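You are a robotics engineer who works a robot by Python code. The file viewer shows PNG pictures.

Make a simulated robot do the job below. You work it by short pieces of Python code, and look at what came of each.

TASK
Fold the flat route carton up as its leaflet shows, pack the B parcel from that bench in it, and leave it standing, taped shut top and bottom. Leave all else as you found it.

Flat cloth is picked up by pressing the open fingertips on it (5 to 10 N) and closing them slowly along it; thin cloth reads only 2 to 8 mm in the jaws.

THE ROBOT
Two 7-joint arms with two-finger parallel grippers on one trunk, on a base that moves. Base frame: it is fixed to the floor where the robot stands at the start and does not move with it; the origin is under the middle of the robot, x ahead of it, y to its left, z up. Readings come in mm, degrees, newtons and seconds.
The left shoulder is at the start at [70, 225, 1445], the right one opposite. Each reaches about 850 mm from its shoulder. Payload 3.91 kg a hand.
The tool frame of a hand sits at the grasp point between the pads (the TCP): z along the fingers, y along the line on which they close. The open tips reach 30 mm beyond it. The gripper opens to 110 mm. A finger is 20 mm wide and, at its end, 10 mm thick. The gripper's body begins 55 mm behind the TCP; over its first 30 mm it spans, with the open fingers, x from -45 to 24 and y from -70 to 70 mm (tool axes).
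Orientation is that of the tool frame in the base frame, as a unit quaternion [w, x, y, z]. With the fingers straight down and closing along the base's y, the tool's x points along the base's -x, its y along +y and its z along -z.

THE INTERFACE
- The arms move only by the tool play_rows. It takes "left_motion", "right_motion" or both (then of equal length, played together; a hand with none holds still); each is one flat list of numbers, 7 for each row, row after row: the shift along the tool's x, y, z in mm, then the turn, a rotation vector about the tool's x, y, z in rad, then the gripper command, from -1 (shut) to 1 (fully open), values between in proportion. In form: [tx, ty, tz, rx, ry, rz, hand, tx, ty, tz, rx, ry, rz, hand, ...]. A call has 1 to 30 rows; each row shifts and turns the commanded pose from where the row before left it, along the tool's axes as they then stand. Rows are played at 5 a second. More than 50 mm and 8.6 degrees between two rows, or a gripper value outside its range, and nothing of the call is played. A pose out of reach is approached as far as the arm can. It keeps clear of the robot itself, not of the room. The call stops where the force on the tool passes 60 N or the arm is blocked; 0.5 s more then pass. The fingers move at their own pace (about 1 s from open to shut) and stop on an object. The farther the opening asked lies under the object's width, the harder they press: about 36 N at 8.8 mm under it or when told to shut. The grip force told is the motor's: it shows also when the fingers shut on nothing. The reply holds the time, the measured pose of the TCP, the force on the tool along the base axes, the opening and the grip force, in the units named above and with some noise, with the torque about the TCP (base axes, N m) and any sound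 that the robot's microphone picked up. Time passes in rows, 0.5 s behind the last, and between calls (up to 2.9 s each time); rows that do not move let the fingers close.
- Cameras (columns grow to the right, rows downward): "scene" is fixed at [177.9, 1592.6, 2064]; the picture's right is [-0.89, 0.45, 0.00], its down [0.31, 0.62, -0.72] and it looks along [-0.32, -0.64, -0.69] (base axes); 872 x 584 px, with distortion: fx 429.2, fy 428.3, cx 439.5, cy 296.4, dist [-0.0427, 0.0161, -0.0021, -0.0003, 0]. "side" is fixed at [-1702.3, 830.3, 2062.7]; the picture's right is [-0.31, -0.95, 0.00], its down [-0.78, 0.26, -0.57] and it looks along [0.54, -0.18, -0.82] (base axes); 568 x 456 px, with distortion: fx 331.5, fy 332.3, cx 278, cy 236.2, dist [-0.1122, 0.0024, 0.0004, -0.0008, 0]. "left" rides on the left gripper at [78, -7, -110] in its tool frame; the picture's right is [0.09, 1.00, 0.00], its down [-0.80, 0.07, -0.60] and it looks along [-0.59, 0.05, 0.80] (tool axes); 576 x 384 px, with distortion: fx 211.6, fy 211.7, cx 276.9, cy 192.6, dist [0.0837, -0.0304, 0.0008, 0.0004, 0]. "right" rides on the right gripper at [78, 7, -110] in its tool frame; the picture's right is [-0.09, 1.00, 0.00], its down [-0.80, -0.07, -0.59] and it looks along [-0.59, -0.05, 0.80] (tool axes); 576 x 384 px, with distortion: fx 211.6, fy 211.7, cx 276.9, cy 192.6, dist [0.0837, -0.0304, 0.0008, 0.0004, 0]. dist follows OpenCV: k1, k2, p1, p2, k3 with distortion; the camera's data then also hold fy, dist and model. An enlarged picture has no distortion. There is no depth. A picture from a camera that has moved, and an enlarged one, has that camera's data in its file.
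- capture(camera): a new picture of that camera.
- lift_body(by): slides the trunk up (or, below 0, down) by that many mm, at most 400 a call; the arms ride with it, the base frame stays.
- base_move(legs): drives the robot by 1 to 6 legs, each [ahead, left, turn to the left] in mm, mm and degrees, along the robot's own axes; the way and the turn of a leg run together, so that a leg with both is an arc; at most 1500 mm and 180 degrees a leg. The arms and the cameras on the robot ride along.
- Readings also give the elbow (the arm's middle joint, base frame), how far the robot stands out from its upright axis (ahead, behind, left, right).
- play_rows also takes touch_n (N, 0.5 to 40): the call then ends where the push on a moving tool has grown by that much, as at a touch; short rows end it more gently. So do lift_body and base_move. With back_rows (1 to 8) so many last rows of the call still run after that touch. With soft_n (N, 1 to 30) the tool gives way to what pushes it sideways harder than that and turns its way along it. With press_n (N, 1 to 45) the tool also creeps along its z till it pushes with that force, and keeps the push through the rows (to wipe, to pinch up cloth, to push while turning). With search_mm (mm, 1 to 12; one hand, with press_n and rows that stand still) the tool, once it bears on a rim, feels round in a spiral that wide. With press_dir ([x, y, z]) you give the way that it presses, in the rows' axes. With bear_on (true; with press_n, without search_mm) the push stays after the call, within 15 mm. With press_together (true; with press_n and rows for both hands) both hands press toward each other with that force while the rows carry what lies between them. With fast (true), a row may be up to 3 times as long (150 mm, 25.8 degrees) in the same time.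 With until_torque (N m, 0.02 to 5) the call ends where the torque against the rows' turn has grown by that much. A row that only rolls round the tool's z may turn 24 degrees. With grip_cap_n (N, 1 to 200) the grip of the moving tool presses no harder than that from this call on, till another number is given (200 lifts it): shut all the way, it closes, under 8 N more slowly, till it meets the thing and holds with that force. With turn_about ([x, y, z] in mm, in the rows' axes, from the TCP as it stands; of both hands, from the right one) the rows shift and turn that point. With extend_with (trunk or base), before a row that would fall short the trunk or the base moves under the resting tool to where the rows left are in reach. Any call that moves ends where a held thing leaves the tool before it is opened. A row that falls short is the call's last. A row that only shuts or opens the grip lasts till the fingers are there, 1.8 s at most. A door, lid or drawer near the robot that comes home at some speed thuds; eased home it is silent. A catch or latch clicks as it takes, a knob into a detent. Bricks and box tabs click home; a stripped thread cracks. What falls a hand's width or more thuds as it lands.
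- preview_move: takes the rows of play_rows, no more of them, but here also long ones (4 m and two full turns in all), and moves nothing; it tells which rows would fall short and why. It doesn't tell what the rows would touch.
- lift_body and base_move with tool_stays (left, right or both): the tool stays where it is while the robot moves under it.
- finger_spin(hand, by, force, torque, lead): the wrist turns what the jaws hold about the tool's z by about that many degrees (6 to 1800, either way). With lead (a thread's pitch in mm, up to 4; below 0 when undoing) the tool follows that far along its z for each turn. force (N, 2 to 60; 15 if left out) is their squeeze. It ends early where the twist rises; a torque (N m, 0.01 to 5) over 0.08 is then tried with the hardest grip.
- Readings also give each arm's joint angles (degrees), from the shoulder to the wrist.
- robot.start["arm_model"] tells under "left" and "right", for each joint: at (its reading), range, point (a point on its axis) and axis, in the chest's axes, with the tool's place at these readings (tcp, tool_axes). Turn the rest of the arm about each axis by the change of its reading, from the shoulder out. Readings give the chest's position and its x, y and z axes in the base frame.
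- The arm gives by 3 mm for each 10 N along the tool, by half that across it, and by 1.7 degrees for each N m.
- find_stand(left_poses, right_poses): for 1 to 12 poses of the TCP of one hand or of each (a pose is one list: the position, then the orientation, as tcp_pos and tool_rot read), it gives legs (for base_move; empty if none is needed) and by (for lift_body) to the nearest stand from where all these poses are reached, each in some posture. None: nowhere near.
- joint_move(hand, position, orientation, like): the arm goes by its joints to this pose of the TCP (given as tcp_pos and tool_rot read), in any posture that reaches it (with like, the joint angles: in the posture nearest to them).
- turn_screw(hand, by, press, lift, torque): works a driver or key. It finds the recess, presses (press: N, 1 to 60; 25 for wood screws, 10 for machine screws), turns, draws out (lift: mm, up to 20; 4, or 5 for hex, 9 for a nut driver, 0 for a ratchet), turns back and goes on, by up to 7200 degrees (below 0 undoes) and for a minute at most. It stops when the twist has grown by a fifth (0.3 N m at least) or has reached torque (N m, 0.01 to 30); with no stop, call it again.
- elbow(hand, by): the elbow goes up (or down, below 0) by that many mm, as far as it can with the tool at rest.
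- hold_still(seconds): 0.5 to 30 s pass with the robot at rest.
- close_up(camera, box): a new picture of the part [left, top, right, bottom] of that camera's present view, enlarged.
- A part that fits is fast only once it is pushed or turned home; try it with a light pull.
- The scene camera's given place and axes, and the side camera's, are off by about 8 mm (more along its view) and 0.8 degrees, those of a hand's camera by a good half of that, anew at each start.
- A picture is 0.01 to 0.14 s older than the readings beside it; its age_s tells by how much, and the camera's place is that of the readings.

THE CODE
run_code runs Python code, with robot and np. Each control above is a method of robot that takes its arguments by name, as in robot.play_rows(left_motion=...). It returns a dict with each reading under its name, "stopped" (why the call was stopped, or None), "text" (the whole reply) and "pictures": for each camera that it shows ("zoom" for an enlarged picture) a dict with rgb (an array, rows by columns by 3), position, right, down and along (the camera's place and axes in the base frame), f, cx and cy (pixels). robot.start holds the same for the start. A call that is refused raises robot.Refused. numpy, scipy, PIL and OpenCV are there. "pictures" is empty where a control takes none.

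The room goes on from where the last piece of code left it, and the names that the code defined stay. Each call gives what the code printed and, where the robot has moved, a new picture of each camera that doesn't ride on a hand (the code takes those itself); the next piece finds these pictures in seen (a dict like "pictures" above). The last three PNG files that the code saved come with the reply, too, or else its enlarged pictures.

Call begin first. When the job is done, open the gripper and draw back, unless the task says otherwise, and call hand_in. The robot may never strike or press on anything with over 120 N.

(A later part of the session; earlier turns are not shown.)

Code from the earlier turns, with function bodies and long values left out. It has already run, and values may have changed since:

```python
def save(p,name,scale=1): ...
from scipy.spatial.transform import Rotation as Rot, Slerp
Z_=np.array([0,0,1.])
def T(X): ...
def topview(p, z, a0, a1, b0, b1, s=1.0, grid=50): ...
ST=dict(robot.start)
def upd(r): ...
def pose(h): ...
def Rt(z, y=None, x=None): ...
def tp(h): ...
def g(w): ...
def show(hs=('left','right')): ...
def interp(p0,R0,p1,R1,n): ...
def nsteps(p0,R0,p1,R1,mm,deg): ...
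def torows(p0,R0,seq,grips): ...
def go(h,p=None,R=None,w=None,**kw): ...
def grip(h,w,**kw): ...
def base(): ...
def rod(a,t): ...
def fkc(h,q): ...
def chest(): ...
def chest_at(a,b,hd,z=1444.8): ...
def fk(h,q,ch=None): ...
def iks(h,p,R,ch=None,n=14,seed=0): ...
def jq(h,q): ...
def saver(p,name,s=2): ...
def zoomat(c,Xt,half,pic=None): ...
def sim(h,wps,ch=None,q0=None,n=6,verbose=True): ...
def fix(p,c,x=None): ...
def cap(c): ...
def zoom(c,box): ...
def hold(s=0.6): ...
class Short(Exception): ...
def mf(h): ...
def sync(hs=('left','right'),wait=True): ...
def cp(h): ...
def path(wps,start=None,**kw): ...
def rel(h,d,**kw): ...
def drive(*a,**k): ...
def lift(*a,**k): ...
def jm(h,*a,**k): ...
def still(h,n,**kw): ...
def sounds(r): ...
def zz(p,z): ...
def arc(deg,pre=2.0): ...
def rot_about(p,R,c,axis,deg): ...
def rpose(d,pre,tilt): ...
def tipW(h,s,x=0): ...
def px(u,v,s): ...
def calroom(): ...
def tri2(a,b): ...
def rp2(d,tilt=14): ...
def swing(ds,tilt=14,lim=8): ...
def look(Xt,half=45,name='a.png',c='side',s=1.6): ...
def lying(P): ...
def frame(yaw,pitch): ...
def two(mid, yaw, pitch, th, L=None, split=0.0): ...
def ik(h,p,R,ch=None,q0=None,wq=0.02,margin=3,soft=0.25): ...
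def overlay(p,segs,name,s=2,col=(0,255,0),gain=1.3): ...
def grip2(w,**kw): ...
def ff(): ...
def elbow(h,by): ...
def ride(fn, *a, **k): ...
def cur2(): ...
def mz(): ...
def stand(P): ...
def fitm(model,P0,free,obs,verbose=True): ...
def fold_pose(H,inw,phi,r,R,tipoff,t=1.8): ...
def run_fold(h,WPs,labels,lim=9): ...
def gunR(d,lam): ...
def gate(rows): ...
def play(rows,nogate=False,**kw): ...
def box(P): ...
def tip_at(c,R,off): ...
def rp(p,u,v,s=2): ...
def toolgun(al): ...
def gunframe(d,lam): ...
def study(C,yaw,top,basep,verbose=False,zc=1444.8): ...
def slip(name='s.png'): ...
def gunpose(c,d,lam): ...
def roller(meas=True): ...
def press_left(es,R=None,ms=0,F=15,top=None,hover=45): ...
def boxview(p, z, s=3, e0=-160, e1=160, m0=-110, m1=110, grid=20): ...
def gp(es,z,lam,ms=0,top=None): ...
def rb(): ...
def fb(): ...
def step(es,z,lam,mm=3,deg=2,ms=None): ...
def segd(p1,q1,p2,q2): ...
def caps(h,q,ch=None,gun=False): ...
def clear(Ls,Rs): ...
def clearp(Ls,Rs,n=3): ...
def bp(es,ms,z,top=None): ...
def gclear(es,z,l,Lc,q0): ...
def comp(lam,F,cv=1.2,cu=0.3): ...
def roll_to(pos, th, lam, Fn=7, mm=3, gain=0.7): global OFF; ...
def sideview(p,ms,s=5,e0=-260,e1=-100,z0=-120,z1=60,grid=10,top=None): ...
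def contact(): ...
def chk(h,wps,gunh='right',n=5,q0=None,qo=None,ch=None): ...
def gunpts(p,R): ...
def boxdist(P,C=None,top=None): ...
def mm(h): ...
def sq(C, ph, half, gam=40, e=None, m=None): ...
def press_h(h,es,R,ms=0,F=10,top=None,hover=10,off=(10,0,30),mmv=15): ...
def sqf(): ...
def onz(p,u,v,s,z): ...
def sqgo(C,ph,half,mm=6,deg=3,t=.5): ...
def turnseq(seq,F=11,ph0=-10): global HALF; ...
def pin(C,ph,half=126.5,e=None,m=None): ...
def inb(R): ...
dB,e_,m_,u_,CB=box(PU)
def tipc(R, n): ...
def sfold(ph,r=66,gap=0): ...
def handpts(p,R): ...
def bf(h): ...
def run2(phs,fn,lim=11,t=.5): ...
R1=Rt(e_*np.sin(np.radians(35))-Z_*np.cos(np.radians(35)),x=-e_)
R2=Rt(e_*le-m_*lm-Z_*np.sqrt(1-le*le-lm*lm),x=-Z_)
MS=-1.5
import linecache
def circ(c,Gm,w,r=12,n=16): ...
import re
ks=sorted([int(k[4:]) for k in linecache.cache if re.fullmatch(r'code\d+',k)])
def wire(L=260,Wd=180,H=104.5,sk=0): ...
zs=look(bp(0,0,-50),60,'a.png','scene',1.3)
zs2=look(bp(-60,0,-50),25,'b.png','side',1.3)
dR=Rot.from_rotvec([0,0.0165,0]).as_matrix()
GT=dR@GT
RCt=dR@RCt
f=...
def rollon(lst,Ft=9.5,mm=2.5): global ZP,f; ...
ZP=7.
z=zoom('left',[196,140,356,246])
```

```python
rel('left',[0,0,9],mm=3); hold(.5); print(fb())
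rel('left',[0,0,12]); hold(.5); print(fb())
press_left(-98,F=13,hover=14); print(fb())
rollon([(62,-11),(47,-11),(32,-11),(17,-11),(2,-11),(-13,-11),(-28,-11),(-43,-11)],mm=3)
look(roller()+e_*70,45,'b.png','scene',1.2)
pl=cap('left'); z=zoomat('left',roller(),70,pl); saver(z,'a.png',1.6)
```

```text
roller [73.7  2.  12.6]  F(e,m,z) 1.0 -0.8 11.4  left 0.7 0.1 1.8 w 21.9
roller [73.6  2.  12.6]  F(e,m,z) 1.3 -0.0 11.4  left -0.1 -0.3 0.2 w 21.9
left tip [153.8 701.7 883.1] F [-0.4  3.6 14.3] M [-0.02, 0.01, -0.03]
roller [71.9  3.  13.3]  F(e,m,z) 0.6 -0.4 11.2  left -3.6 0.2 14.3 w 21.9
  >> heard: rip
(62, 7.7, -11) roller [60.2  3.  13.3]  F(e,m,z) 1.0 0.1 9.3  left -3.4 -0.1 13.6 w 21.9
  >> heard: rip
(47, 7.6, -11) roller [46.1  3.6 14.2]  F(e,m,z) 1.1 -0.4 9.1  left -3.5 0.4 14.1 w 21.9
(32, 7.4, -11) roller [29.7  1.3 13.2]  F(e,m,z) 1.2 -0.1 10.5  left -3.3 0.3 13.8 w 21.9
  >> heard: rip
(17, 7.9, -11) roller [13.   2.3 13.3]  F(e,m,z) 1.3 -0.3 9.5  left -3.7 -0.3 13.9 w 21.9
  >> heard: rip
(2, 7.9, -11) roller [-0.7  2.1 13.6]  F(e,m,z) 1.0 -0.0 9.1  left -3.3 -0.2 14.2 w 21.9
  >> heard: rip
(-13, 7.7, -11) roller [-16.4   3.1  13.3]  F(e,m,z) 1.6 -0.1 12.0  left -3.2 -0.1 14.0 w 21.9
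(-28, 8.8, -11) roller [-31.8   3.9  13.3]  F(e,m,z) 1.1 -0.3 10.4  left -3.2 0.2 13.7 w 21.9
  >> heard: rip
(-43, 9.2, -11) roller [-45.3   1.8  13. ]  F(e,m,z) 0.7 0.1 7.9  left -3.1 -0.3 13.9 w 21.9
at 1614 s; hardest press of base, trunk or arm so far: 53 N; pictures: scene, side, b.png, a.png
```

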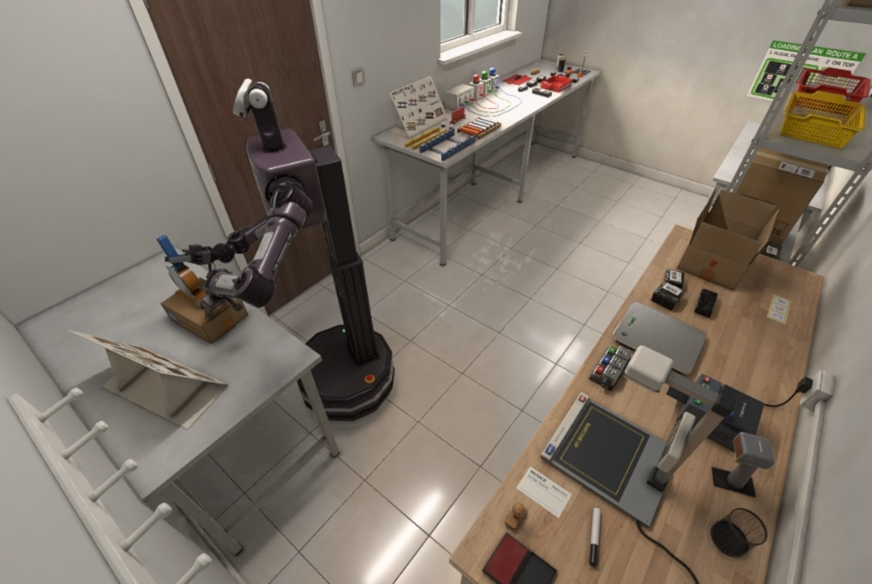

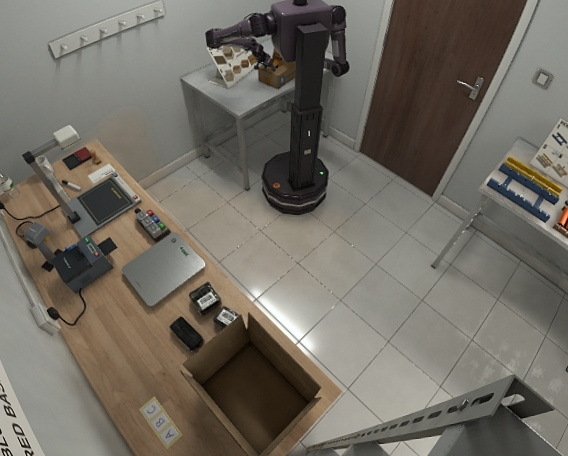

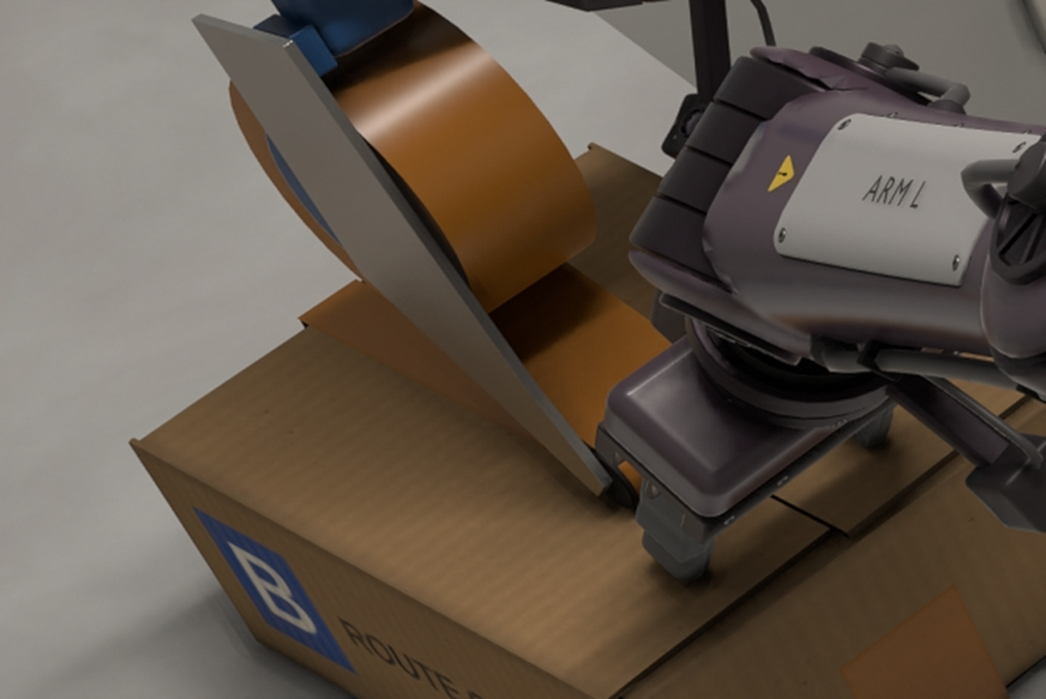

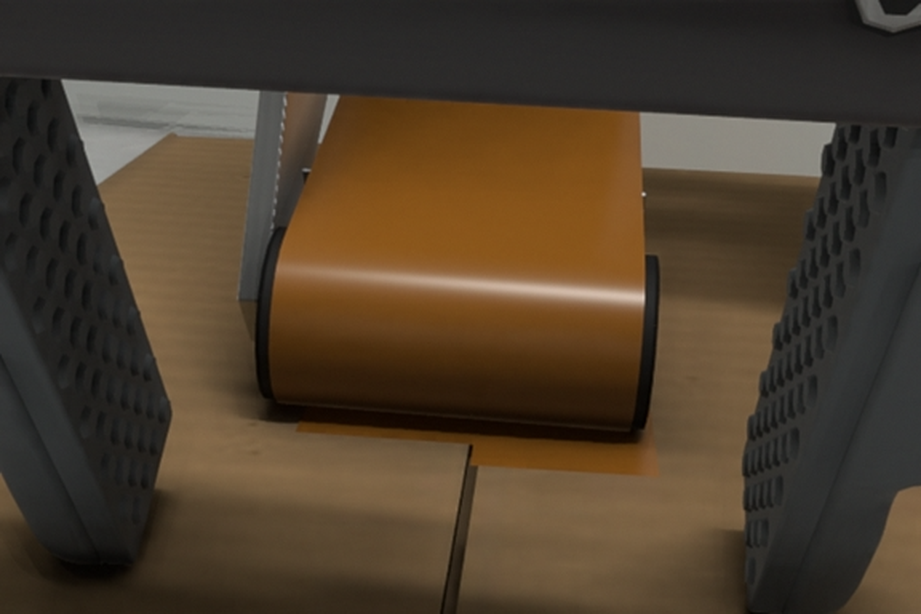

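```python
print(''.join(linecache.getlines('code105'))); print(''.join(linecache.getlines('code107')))
for dz in (3,3,4):
    rel('left',[0,0,dz],mm=2); hold(.5); print(fb())
rel('left',-e_*25+Z_*25,mm=10); hold(.5); print(fb())
Rm=R1@Rot.from_rotvec(0.6*Rot.from_matrix(R1.T@R2).as_rotvec()).as_matrix()
WP=[(tip_at(bp(-125,50,45),Rm,[10,0,30]),Rm),(tip_at(bp(-90,80,40),R2,[10,0,30]),R2),(tip_at(bp(-42,70,15),R2,[10,0,30]),R2)]
ql=chk('left',WP)
Lc=caps('left',ql); q0=np.array(ST['right_joint angles'],float)
for k in ((-46,6,0),(-48,6,11),(-50,6,22),(-52,6,33),(-56,6,44),(-90,6,50),(-121,5,55),(-129,-5,57),(-129,-44,57),(-130,-42,44),(-130,-42,38),(-150,-41,36),(-215,-45,45)): print(k,gclear(*k,Lc,q0))
```

```text
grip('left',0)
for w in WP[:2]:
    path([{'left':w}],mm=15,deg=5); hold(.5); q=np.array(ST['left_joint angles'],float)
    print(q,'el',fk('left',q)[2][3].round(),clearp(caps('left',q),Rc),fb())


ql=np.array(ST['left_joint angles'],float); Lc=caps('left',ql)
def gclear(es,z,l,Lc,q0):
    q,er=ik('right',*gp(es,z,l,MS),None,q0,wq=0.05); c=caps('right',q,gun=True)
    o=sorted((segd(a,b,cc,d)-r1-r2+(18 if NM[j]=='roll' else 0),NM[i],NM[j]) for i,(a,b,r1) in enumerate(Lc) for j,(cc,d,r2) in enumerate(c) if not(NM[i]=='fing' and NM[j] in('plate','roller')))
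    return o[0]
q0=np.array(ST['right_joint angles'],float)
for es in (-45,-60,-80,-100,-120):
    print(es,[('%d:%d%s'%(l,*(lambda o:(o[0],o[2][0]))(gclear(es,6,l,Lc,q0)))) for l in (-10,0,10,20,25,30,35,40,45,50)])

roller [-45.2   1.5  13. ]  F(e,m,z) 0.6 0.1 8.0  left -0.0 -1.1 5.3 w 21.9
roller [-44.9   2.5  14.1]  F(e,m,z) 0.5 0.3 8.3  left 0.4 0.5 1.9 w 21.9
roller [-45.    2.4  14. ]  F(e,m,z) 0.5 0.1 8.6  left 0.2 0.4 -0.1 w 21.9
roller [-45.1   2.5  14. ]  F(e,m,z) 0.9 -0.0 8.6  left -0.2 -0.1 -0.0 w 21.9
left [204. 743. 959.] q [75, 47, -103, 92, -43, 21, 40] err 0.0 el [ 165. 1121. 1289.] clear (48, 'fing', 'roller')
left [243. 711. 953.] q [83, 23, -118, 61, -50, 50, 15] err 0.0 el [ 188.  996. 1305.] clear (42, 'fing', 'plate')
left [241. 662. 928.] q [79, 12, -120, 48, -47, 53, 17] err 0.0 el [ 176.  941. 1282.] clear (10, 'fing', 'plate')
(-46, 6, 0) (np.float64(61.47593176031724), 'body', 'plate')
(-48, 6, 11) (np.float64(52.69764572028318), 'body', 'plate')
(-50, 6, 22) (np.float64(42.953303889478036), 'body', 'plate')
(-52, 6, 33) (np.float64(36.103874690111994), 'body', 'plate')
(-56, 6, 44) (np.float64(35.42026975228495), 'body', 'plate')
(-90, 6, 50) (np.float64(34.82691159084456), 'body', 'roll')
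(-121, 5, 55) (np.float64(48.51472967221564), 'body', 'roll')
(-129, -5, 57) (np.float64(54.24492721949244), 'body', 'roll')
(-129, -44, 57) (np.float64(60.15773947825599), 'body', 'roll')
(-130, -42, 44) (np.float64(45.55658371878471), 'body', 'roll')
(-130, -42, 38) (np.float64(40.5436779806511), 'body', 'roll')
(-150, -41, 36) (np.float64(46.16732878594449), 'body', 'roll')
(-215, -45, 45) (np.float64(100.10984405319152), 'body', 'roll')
at 1619 s; hardest press of base, trunk or arm so far: 53 N; pictures: scene, side
```

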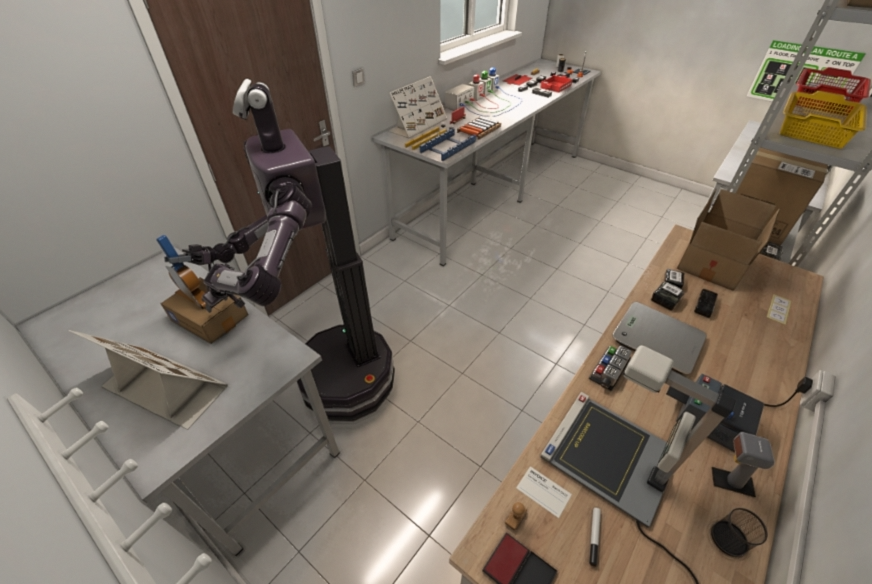

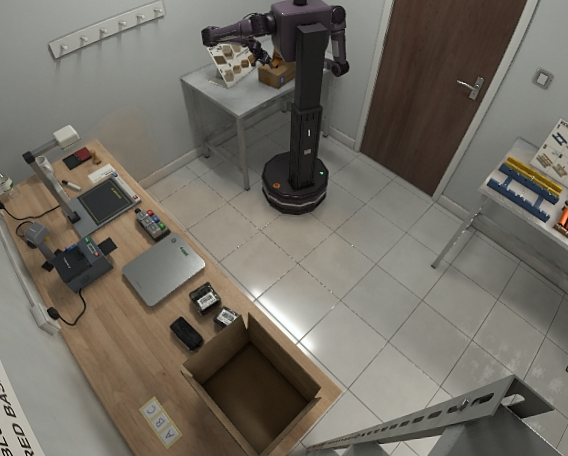

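```python
grip('left',0)
Rc=caps('right',np.array(ST['right_joint angles'],float),gun=True)
for w in WP[:2]:
    path([{'left':w}],mm=15,deg=5); hold(.5); q=np.array(ST['left_joint angles'],float)
    print(q,'el',fk('left',q)[2][3].round(),clearp(caps('left',q),Rc),fb())
press_left(-42,R2,ms=70,F=17,hover=15)
q=np.array(ST['left_joint angles'],float); print(q,'el',fk('left',q)[2][3].round(),fb())
Lc=caps('left',q); q0=np.array(ST['right_joint angles'],float)
for k in ((-46,6,0),(-52,6,33),(-56,6,44),(-90,6,50),(-121,5,55),(-129,-44,57),(-130,-42,38),(-215,-45,45)): print(k,gclear(*k,Lc,q0))
look([220,680,1030],70,'a.png','scene',1.2); look([177,700,1020],60,'b.png','side',1.5)
```

```text
[  74.7   48.  -102.7   93.3  -42.9   20.3   39.3] el [ 163. 1125. 1289.] [(60, 'fing', 'roller'), (61, 'fing', 'plate'), (94, 'fing', 'roll')] roller [-45.5   3.   14.1]  F(e,m,z) 0.5 -0.1 9.2  left -0.3 -0.2 0.2 w 21.9
[  81.8   24.1 -115.    61.4  -52.8   47.9   12.8] el [ 189. 1001. 1302.] [(43, 'fing', 'plate'), (47, 'fing', 'roller'), (76, 'fing', 'roll')] roller [-45.4   2.7  14. ]  F(e,m,z) 0.5 -0.0 9.5  left 0.2 -0.2 -0.2 w 21.9
left tip [231.  657.2 883.4] F [-0.7  2.6 17.9] M [-0.05, 0.21, -0.02]
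[  76.2   10.1 -119.2   43.1  -48.9   54.3   12.8] el [ 169.  934. 1270.] roller [-45.4   2.7  13.7]  F(e,m,z) 0.6 0.1 8.1  left -2.6 -0.3 17.9 w 21.9
(-46, 6, 0) (np.float64(62.88408177651401), 'body', 'plate')
(-52, 6, 33) (np.float64(39.05222715518481), 'body', 'plate')
(-56, 6, 44) (np.float64(35.36797184808732), 'body', 'plate')
(-90, 6, 50) (np.float64(37.954082441201194), 'body', 'roll')
(-121, 5, 55) (np.float64(49.35198250885291), 'body', 'roll')
(-129, -44, 57) (np.float64(54.894817213491365), 'body', 'roll')
(-130, -42, 38) (np.float64(37.67087901728567), 'body', 'roll')
(-215, -45, 45) (np.float64(95.25440637860453), 'body', 'roll')
at 1634 s; hardest press of base, trunk or arm so far: 53 N; pictures: scene, side, a.png, b.png
```

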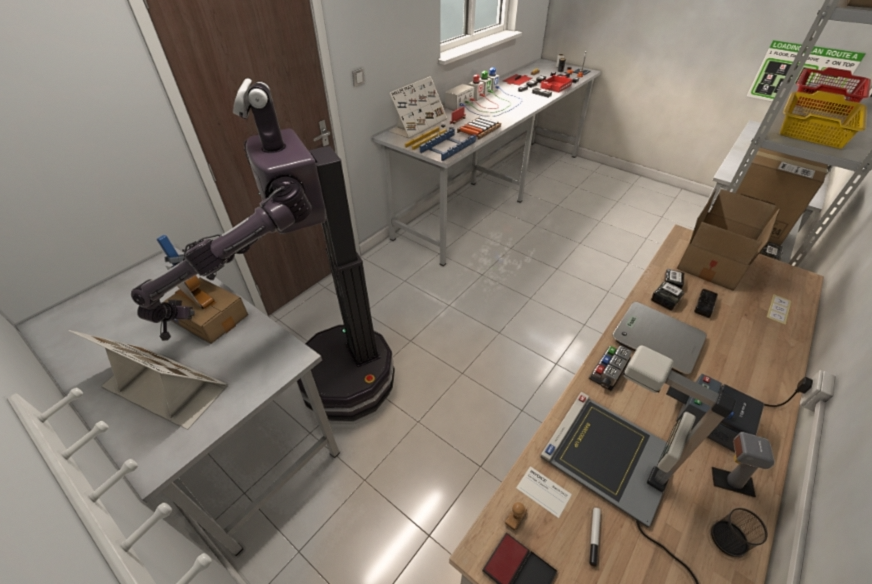

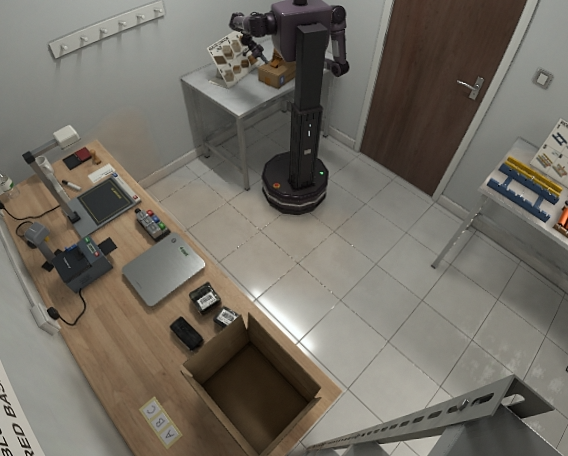

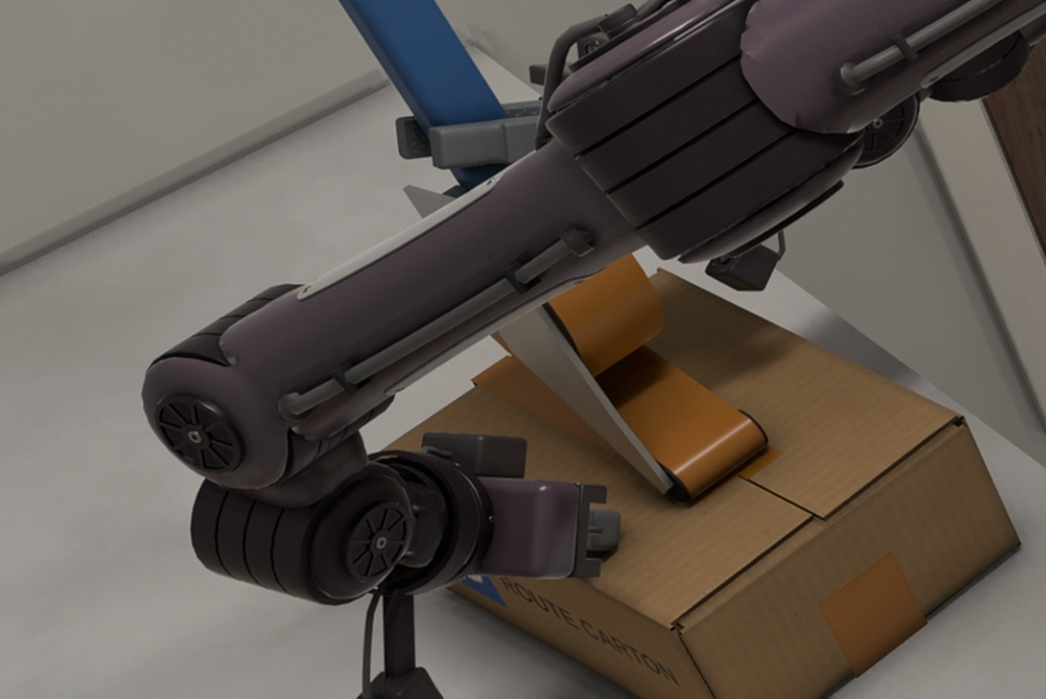

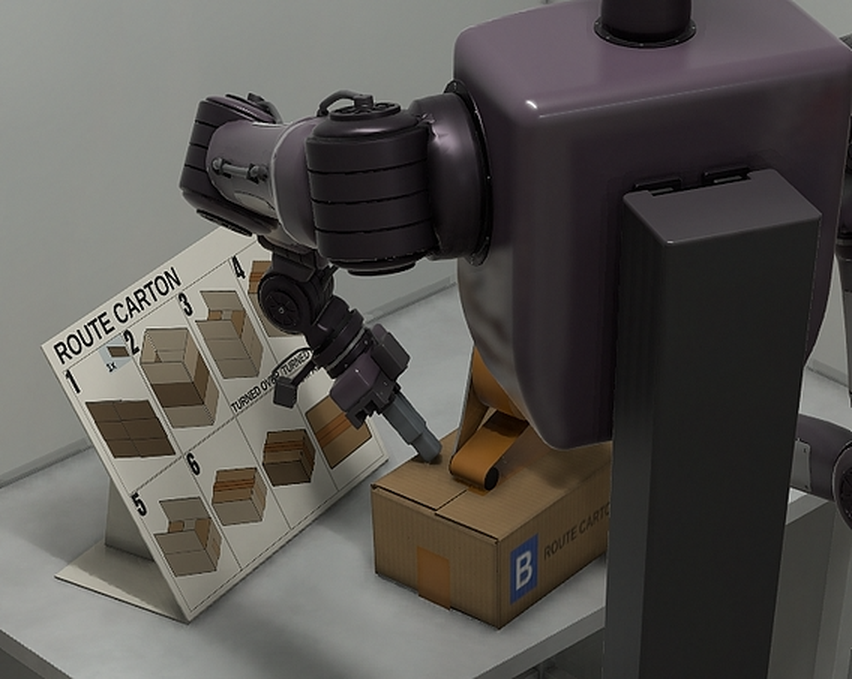

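```python
zc=8.2
for es,l in ((-46,0),(-48,11),(-50,22),(-52,33),(-56,44)):
    f=step(es,round(zc,1),l,mm=8,deg=3)
    zc+=float(np.clip((f[2]-9.5)/2.5,-2,2))
    if abs(f[0])>6.5 or ST['right_grip_width']>22.7: raise Short('drag')
print(zc)
look([200,700,1030],70,'a.png','scene',1.2); look([177,720,1030],60,'b.png','side',1.5)
```

```text
(-46, 8.2, 0) roller [-49.    2.   14.9]  F(e,m,z) 0.5 0.6 12.7  left -1.8 0.6 16.9 w 21.9
(-48, 9.5, 11) roller [-49.5   3.6  15.2]  F(e,m,z) -1.4 -0.3 14.1  left -1.9 0.1 16.6 w 21.9
(-50, 11.3, 22) roller [-49.8   2.4  15.4]  F(e,m,z) -0.7 0.1 8.5  left -2.5 -0.5 16.7 w 21.9
(-52, 10.9, 33) roller [-48.8   2.1  14.7]  F(e,m,z) -0.9 0.2 10.0  left -2.2 -0.1 16.7 w 21.9
(-56, 11.1, 44) roller [-53.1   1.6  15.5]  F(e,m,z) -0.2 0.2 8.2  left -2.3 -0.3 16.9 w 21.9
10.643999999999998
at 1644 s; hardest press of base, trunk or arm so far: 53 N; pictures: scene, side, a.png, b.png
```

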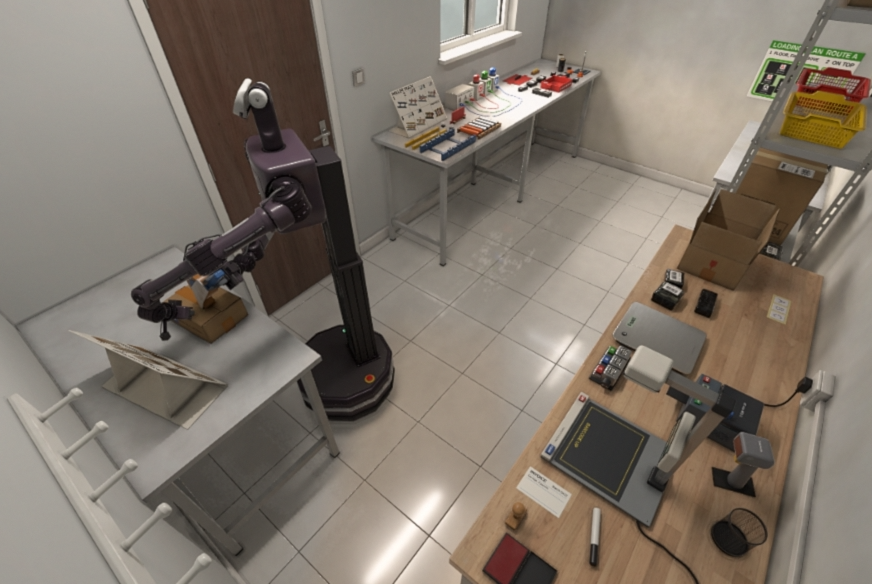

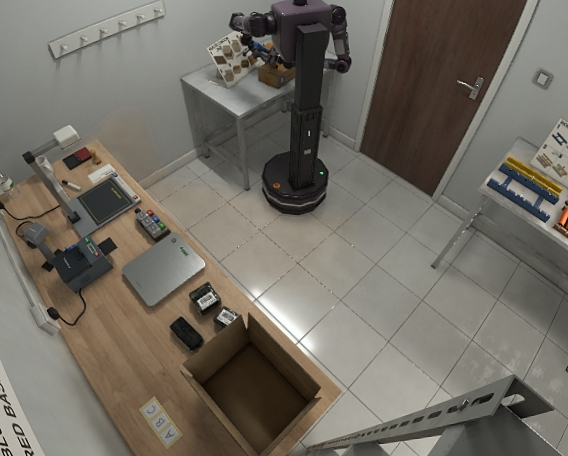

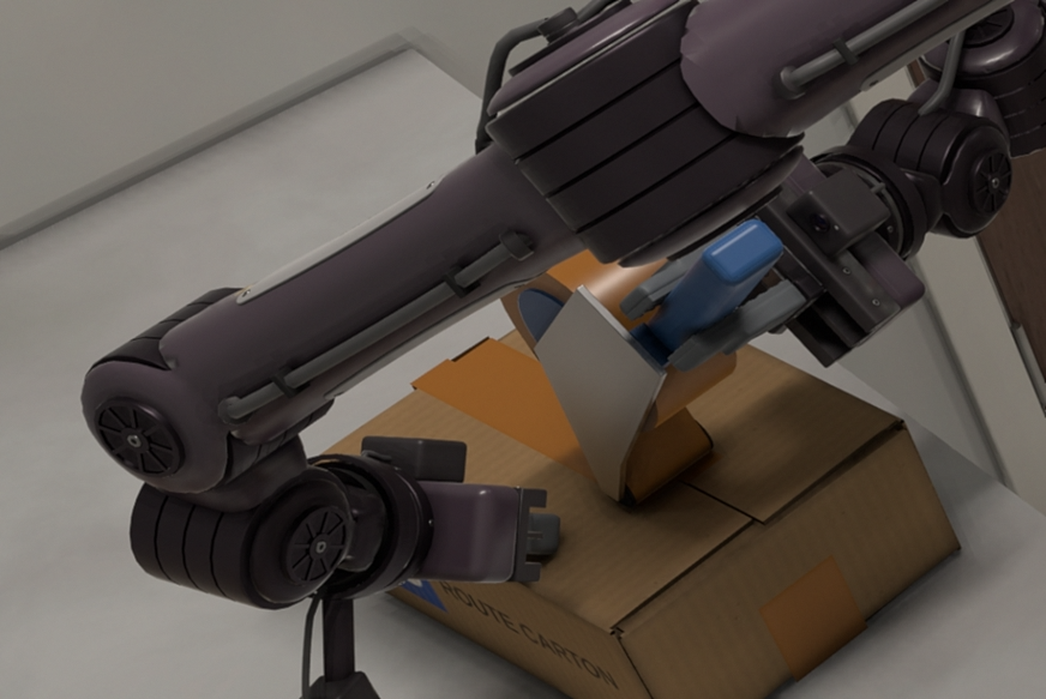

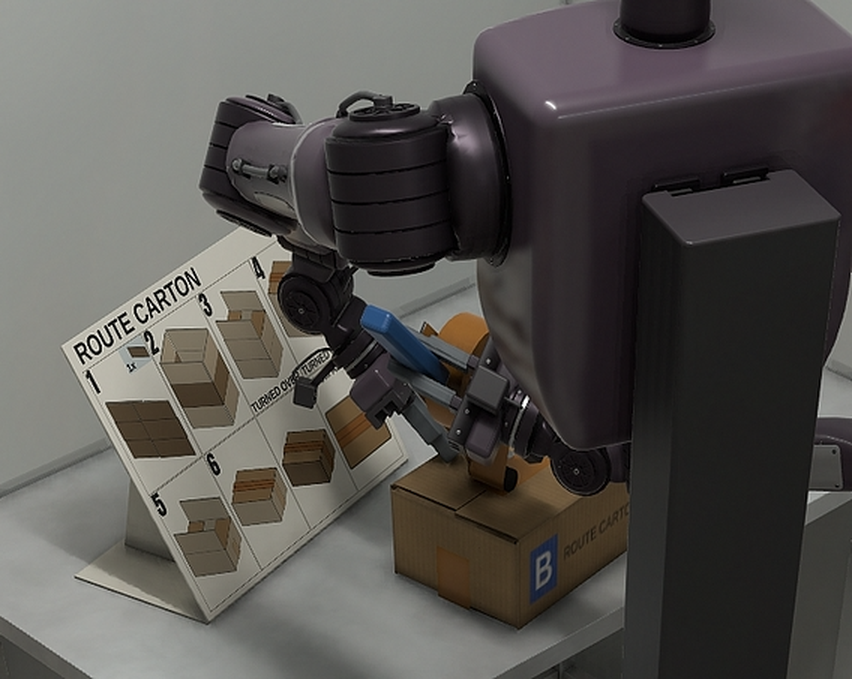

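```python
zc=10.2
for es,l in ((-62,45),(-76,47),(-92,50),(-108,53),(-120,55)):
    f=step(es,round(zc,1),l,mm=5,deg=3)
    zc+=float(np.clip((f[2]-9.0)/1.8,-2,2))
    if abs(f[0])>6.5 or ST['right_grip_width']>22.7: raise Short('drag')
print(zc)
look([180,720,940],40,'a.png','scene',1.2); look([160,730,930],30,'b.png','side',1.5)
pl=cap('left'); save(pl,'c.png',1.6)
```

```text
(-62, 10.2, 45) roller [-57.4   2.9  15. ]  F(e,m,z) 1.0 0.0 7.8  left -2.7 0.3 17.2 w 21.9
  >> heard: rip
(-76, 9.5, 47) roller [-72.4   0.7  15.3]  F(e,m,z) 0.4 -0.1 7.9  left -2.2 -0.2 17.4 w 21.9
  >> heard: rip
(-92, 8.9, 50) roller [-85.9  -0.7  14.1]  F(e,m,z) 0.2 -0.9 9.9  left -1.7 -0.2 16.4 w 21.9
  >> heard: rip
(-108, 9.4, 53) roller [-105.6    2.    14.7]  F(e,m,z) 0.6 -0.0 6.9  left -2.2 -0.5 17.3 w 21.9
(-120, 8.2, 55) roller [-114.7    1.9   13.3]  F(e,m,z) 0.8 0.3 8.2  left -1.9 -0.5 17.1 w 21.9
7.805555555555555
at 1652 s; hardest press of base, trunk or arm so far: 53 N; pictures: scene, side, a.png, b.png, c.png
```

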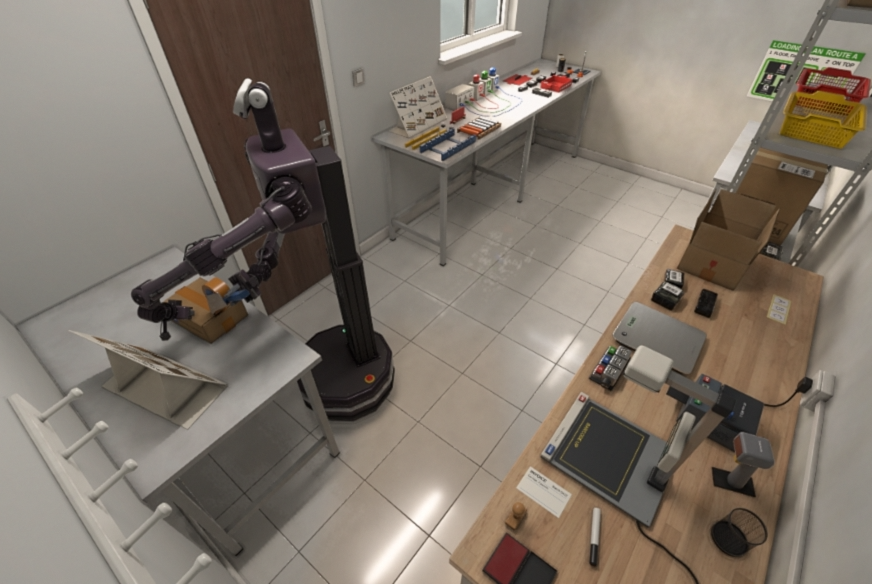

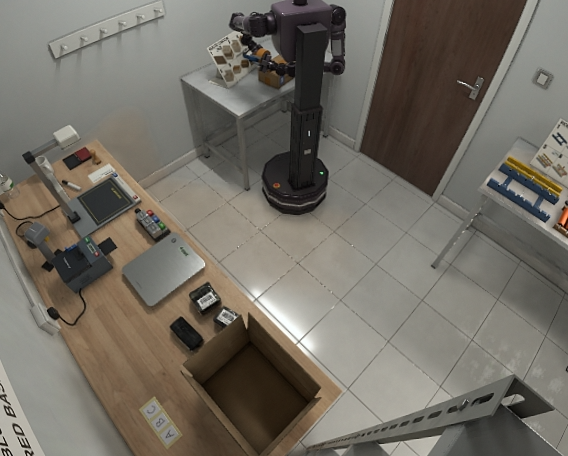

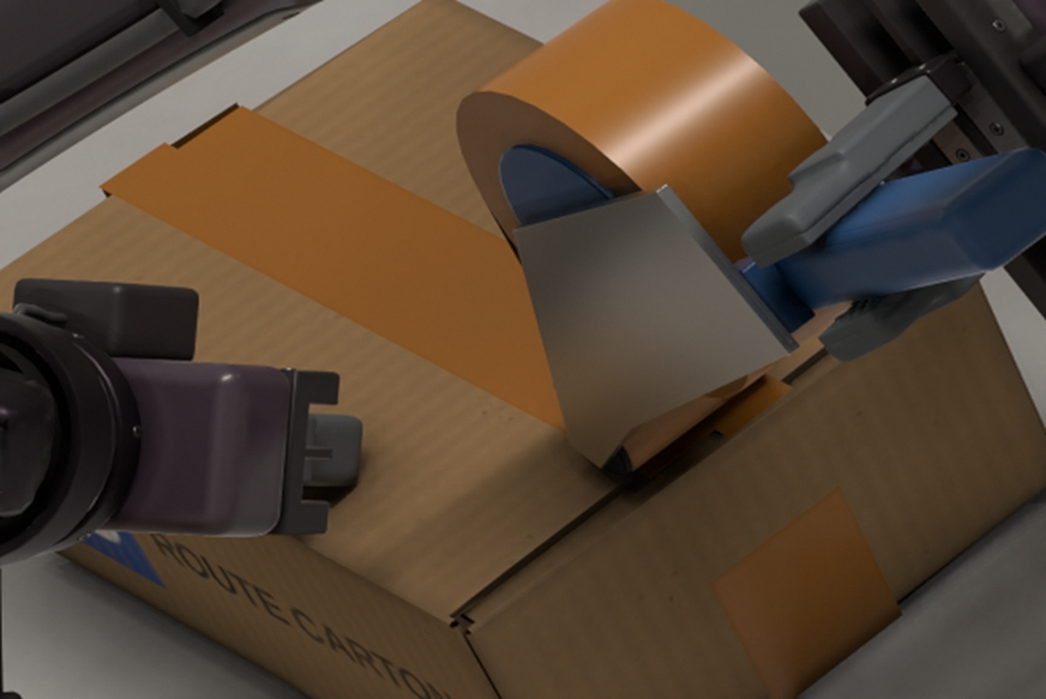

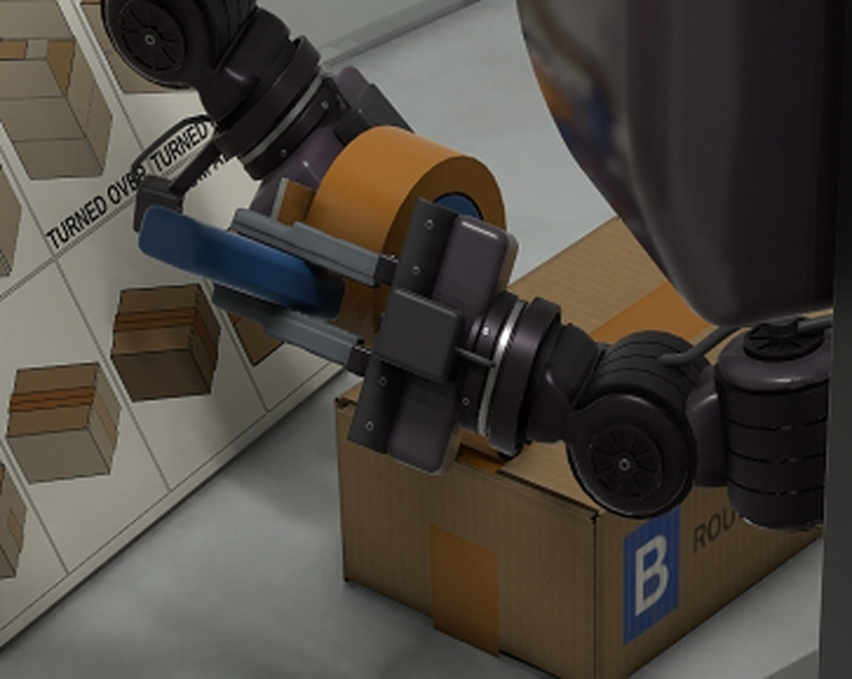

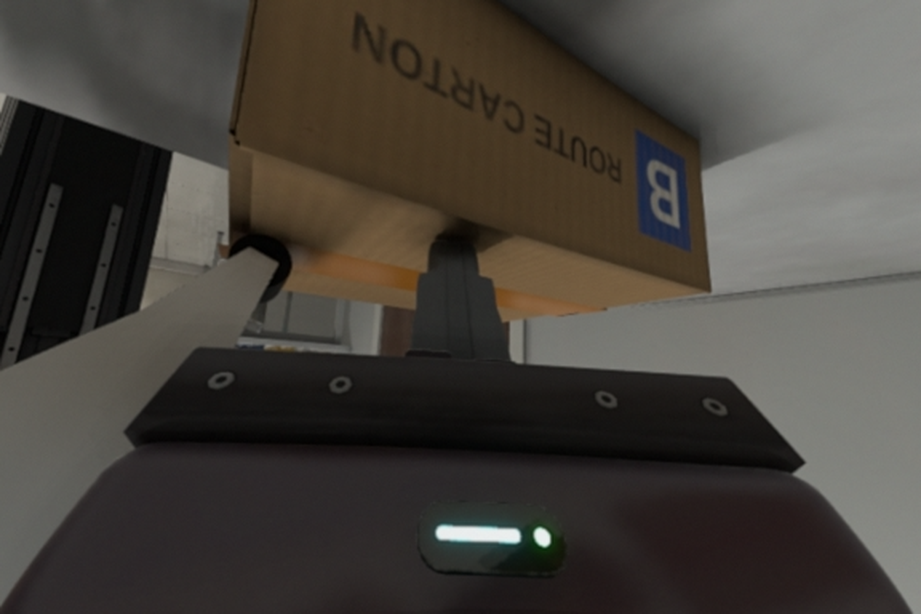

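```python
OFF=1.0
for pos,th in (((-121,13.2),0),((-126,13.2),0),((-131,12.6),14),((-135.2,10.6),35),((-138.5,7.0),57),((-140.3,2.4),80),((-140.5,-4),90),((-139.5,-12),90)):
    roll_to(pos,th,57)
    if ST['right_grip_width']>22.7: raise Short('twist')
look([160,730,900],35,'a.png','scene',1.2)
pl=cap('left'); z=zoom('left',[40,40,260,200]); save(z,'c.png',1.6)
```

```text
(-123.9, 7.7, 57) roller [-120.4    1.3   13.9]  F(e,m,z) 0.5 -0.4 9.6  left -1.9 -0.3 16.9 w 21.9
     fn 9.6 OFF 2.7
(-128.9, 9.4, 57) roller [-125.5    1.    13.9]  F(e,m,z) 0.7 0.5 8.2  left -1.6 -0.1 17.1 w 21.9
     fn 8.2 OFF 3.4
(-133.7, 10.3, 57) roller [-136.6   -0.1    7.5]  F(e,m,z) -3.0 -0.3 1.9  left -0.9 -0.7 17.0 w 21.9
     fn 2.5 OFF 1.4
(-136.1, 8.1, 57) roller [-137.     0.6    7.4]  F(e,m,z) -2.1 0.1 1.7  left -0.8 -0.8 16.9 w 21.9
     fn 2.6 OFF 0.1
(-136.9, 5.9, 57) roller [-138.3    1.2    5.1]  F(e,m,z) -3.9 0.2 3.7  left -0.8 -0.7 16.7 w 21.9
     fn 5.3 OFF -0.2
  >> heard: rip
(-136.7, 4.1, 57) roller [-141.4   -0.7   -0.8]  F(e,m,z) -4.6 0.4 1.0  left -0.9 -1.1 17.1 w 21.9
     fn 4.6 OFF -0.9
(-135.6, -1.1, 57) roller [-141.2   -0.    -7.4]  F(e,m,z) -5.8 0.1 0.4  left -0.7 -0.9 16.4 w 21.9
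     fn 5.8 OFF -1.4
  >> heard: rip
(-134.1, -9.1, 57) roller [-140.6   -1.   -14.9]  F(e,m,z) -5.9 -0.4 0.6  left -0.6 -1.3 16.7 w 21.9
     fn 5.9 OFF -1.9
at 1663 s; hardest press of base, trunk or arm so far: 53 N; pictures: scene, side, a.png, c.png
```

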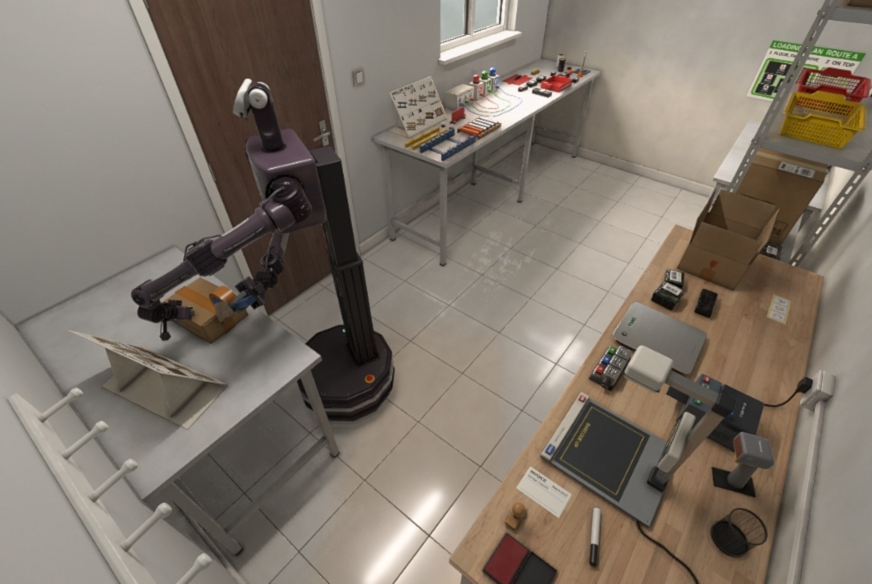

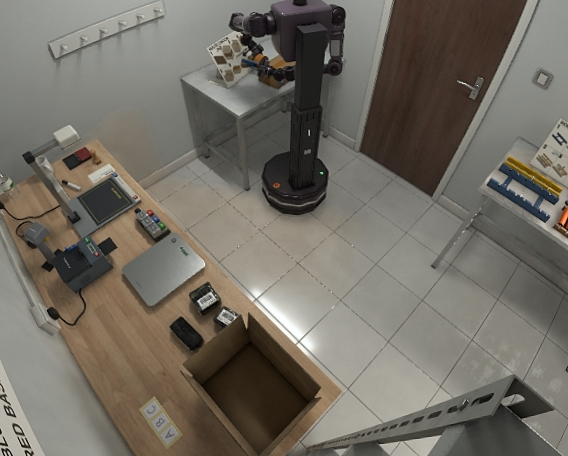

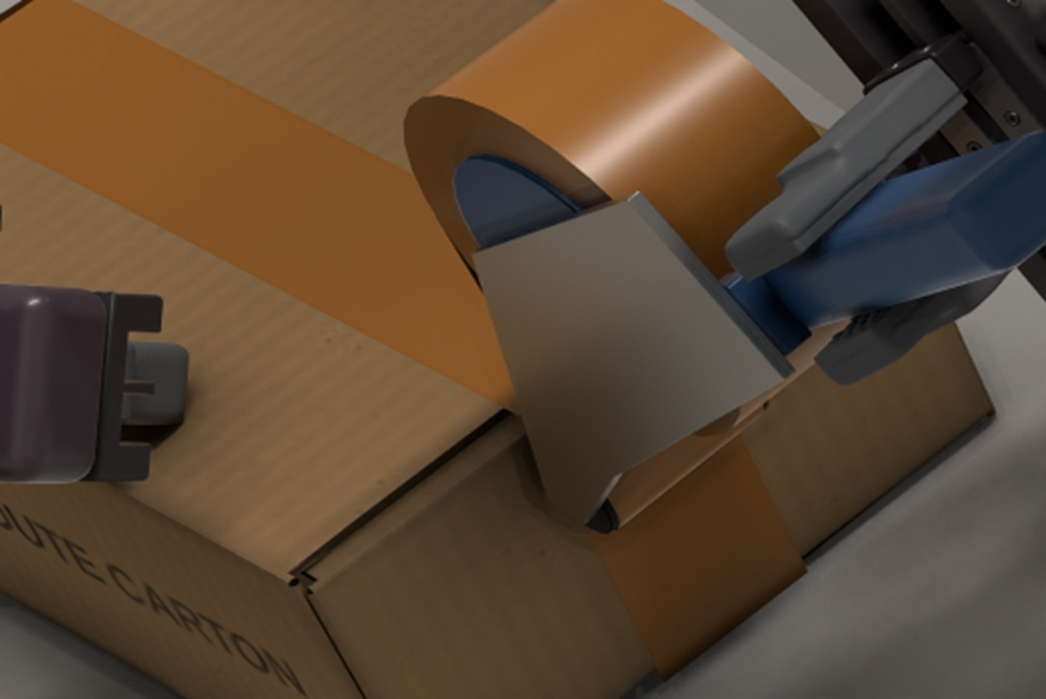

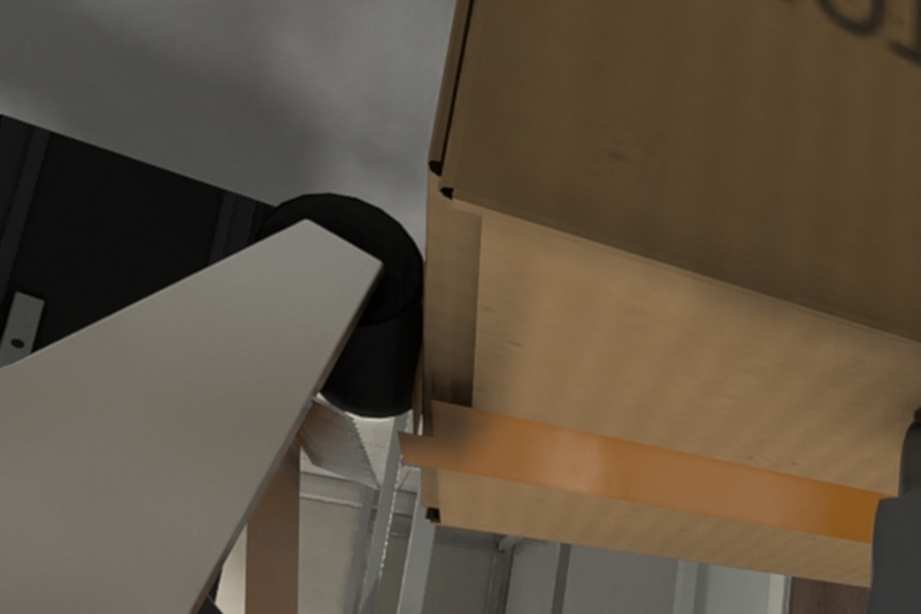

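```python
for z in (-21,-30,-38,-44):
    roll_to((-139.5,z),90,57,Fn=6.8,mm=3); print('      ',contact())
    if ST['right_grip_width']>22.7: raise Short('twist')
look([160,730,880],35,'a.png','scene',1.2)
z=zoom('left',[40,0,260,200]); save(z,'c.png',1.6)
```

```text
(-133.8, -18.2, 57) roller [-140.2   -0.5  -25.6]  F(e,m,z) -6.3 -0.2 0.9  left 0.7 -0.2 16.8 w 21.9
     fn 6.3 OFF -2.1
       h -35  m -9 lam 55.2
  >> heard: rip
(-133.6, -27.2, 57) roller [-140.2   -1.9  -35.4]  F(e,m,z) -6.6 0.1 0.2  left 1.2 -0.2 16.8 w 21.8
     fn 6.6 OFF -2.2
       h -9  m -10 lam 55.1
(-133.5, -35.2, 57) roller [-139.8   -1.1  -41.7]  F(e,m,z) -5.0 -0.0 0.3  left 0.7 -0.2 16.6 w 21.8
     fn 5.0 OFF -2.9
       h -31  m -12 lam 55.4
  >> heard: snap, rip
(-132.8, -41.2, 57) roller [-139.3   -1.4  -49. ]  F(e,m,z) -6.4 0.0 0.1  left 1.2 -0.5 16.6 w 21.8
     fn 6.4 OFF -3.0
       h -4  m -9 lam 55.2
at 1669 s; hardest press of base, trunk or arm so far: 53 N; pictures: scene, side, a.png, c.png
```

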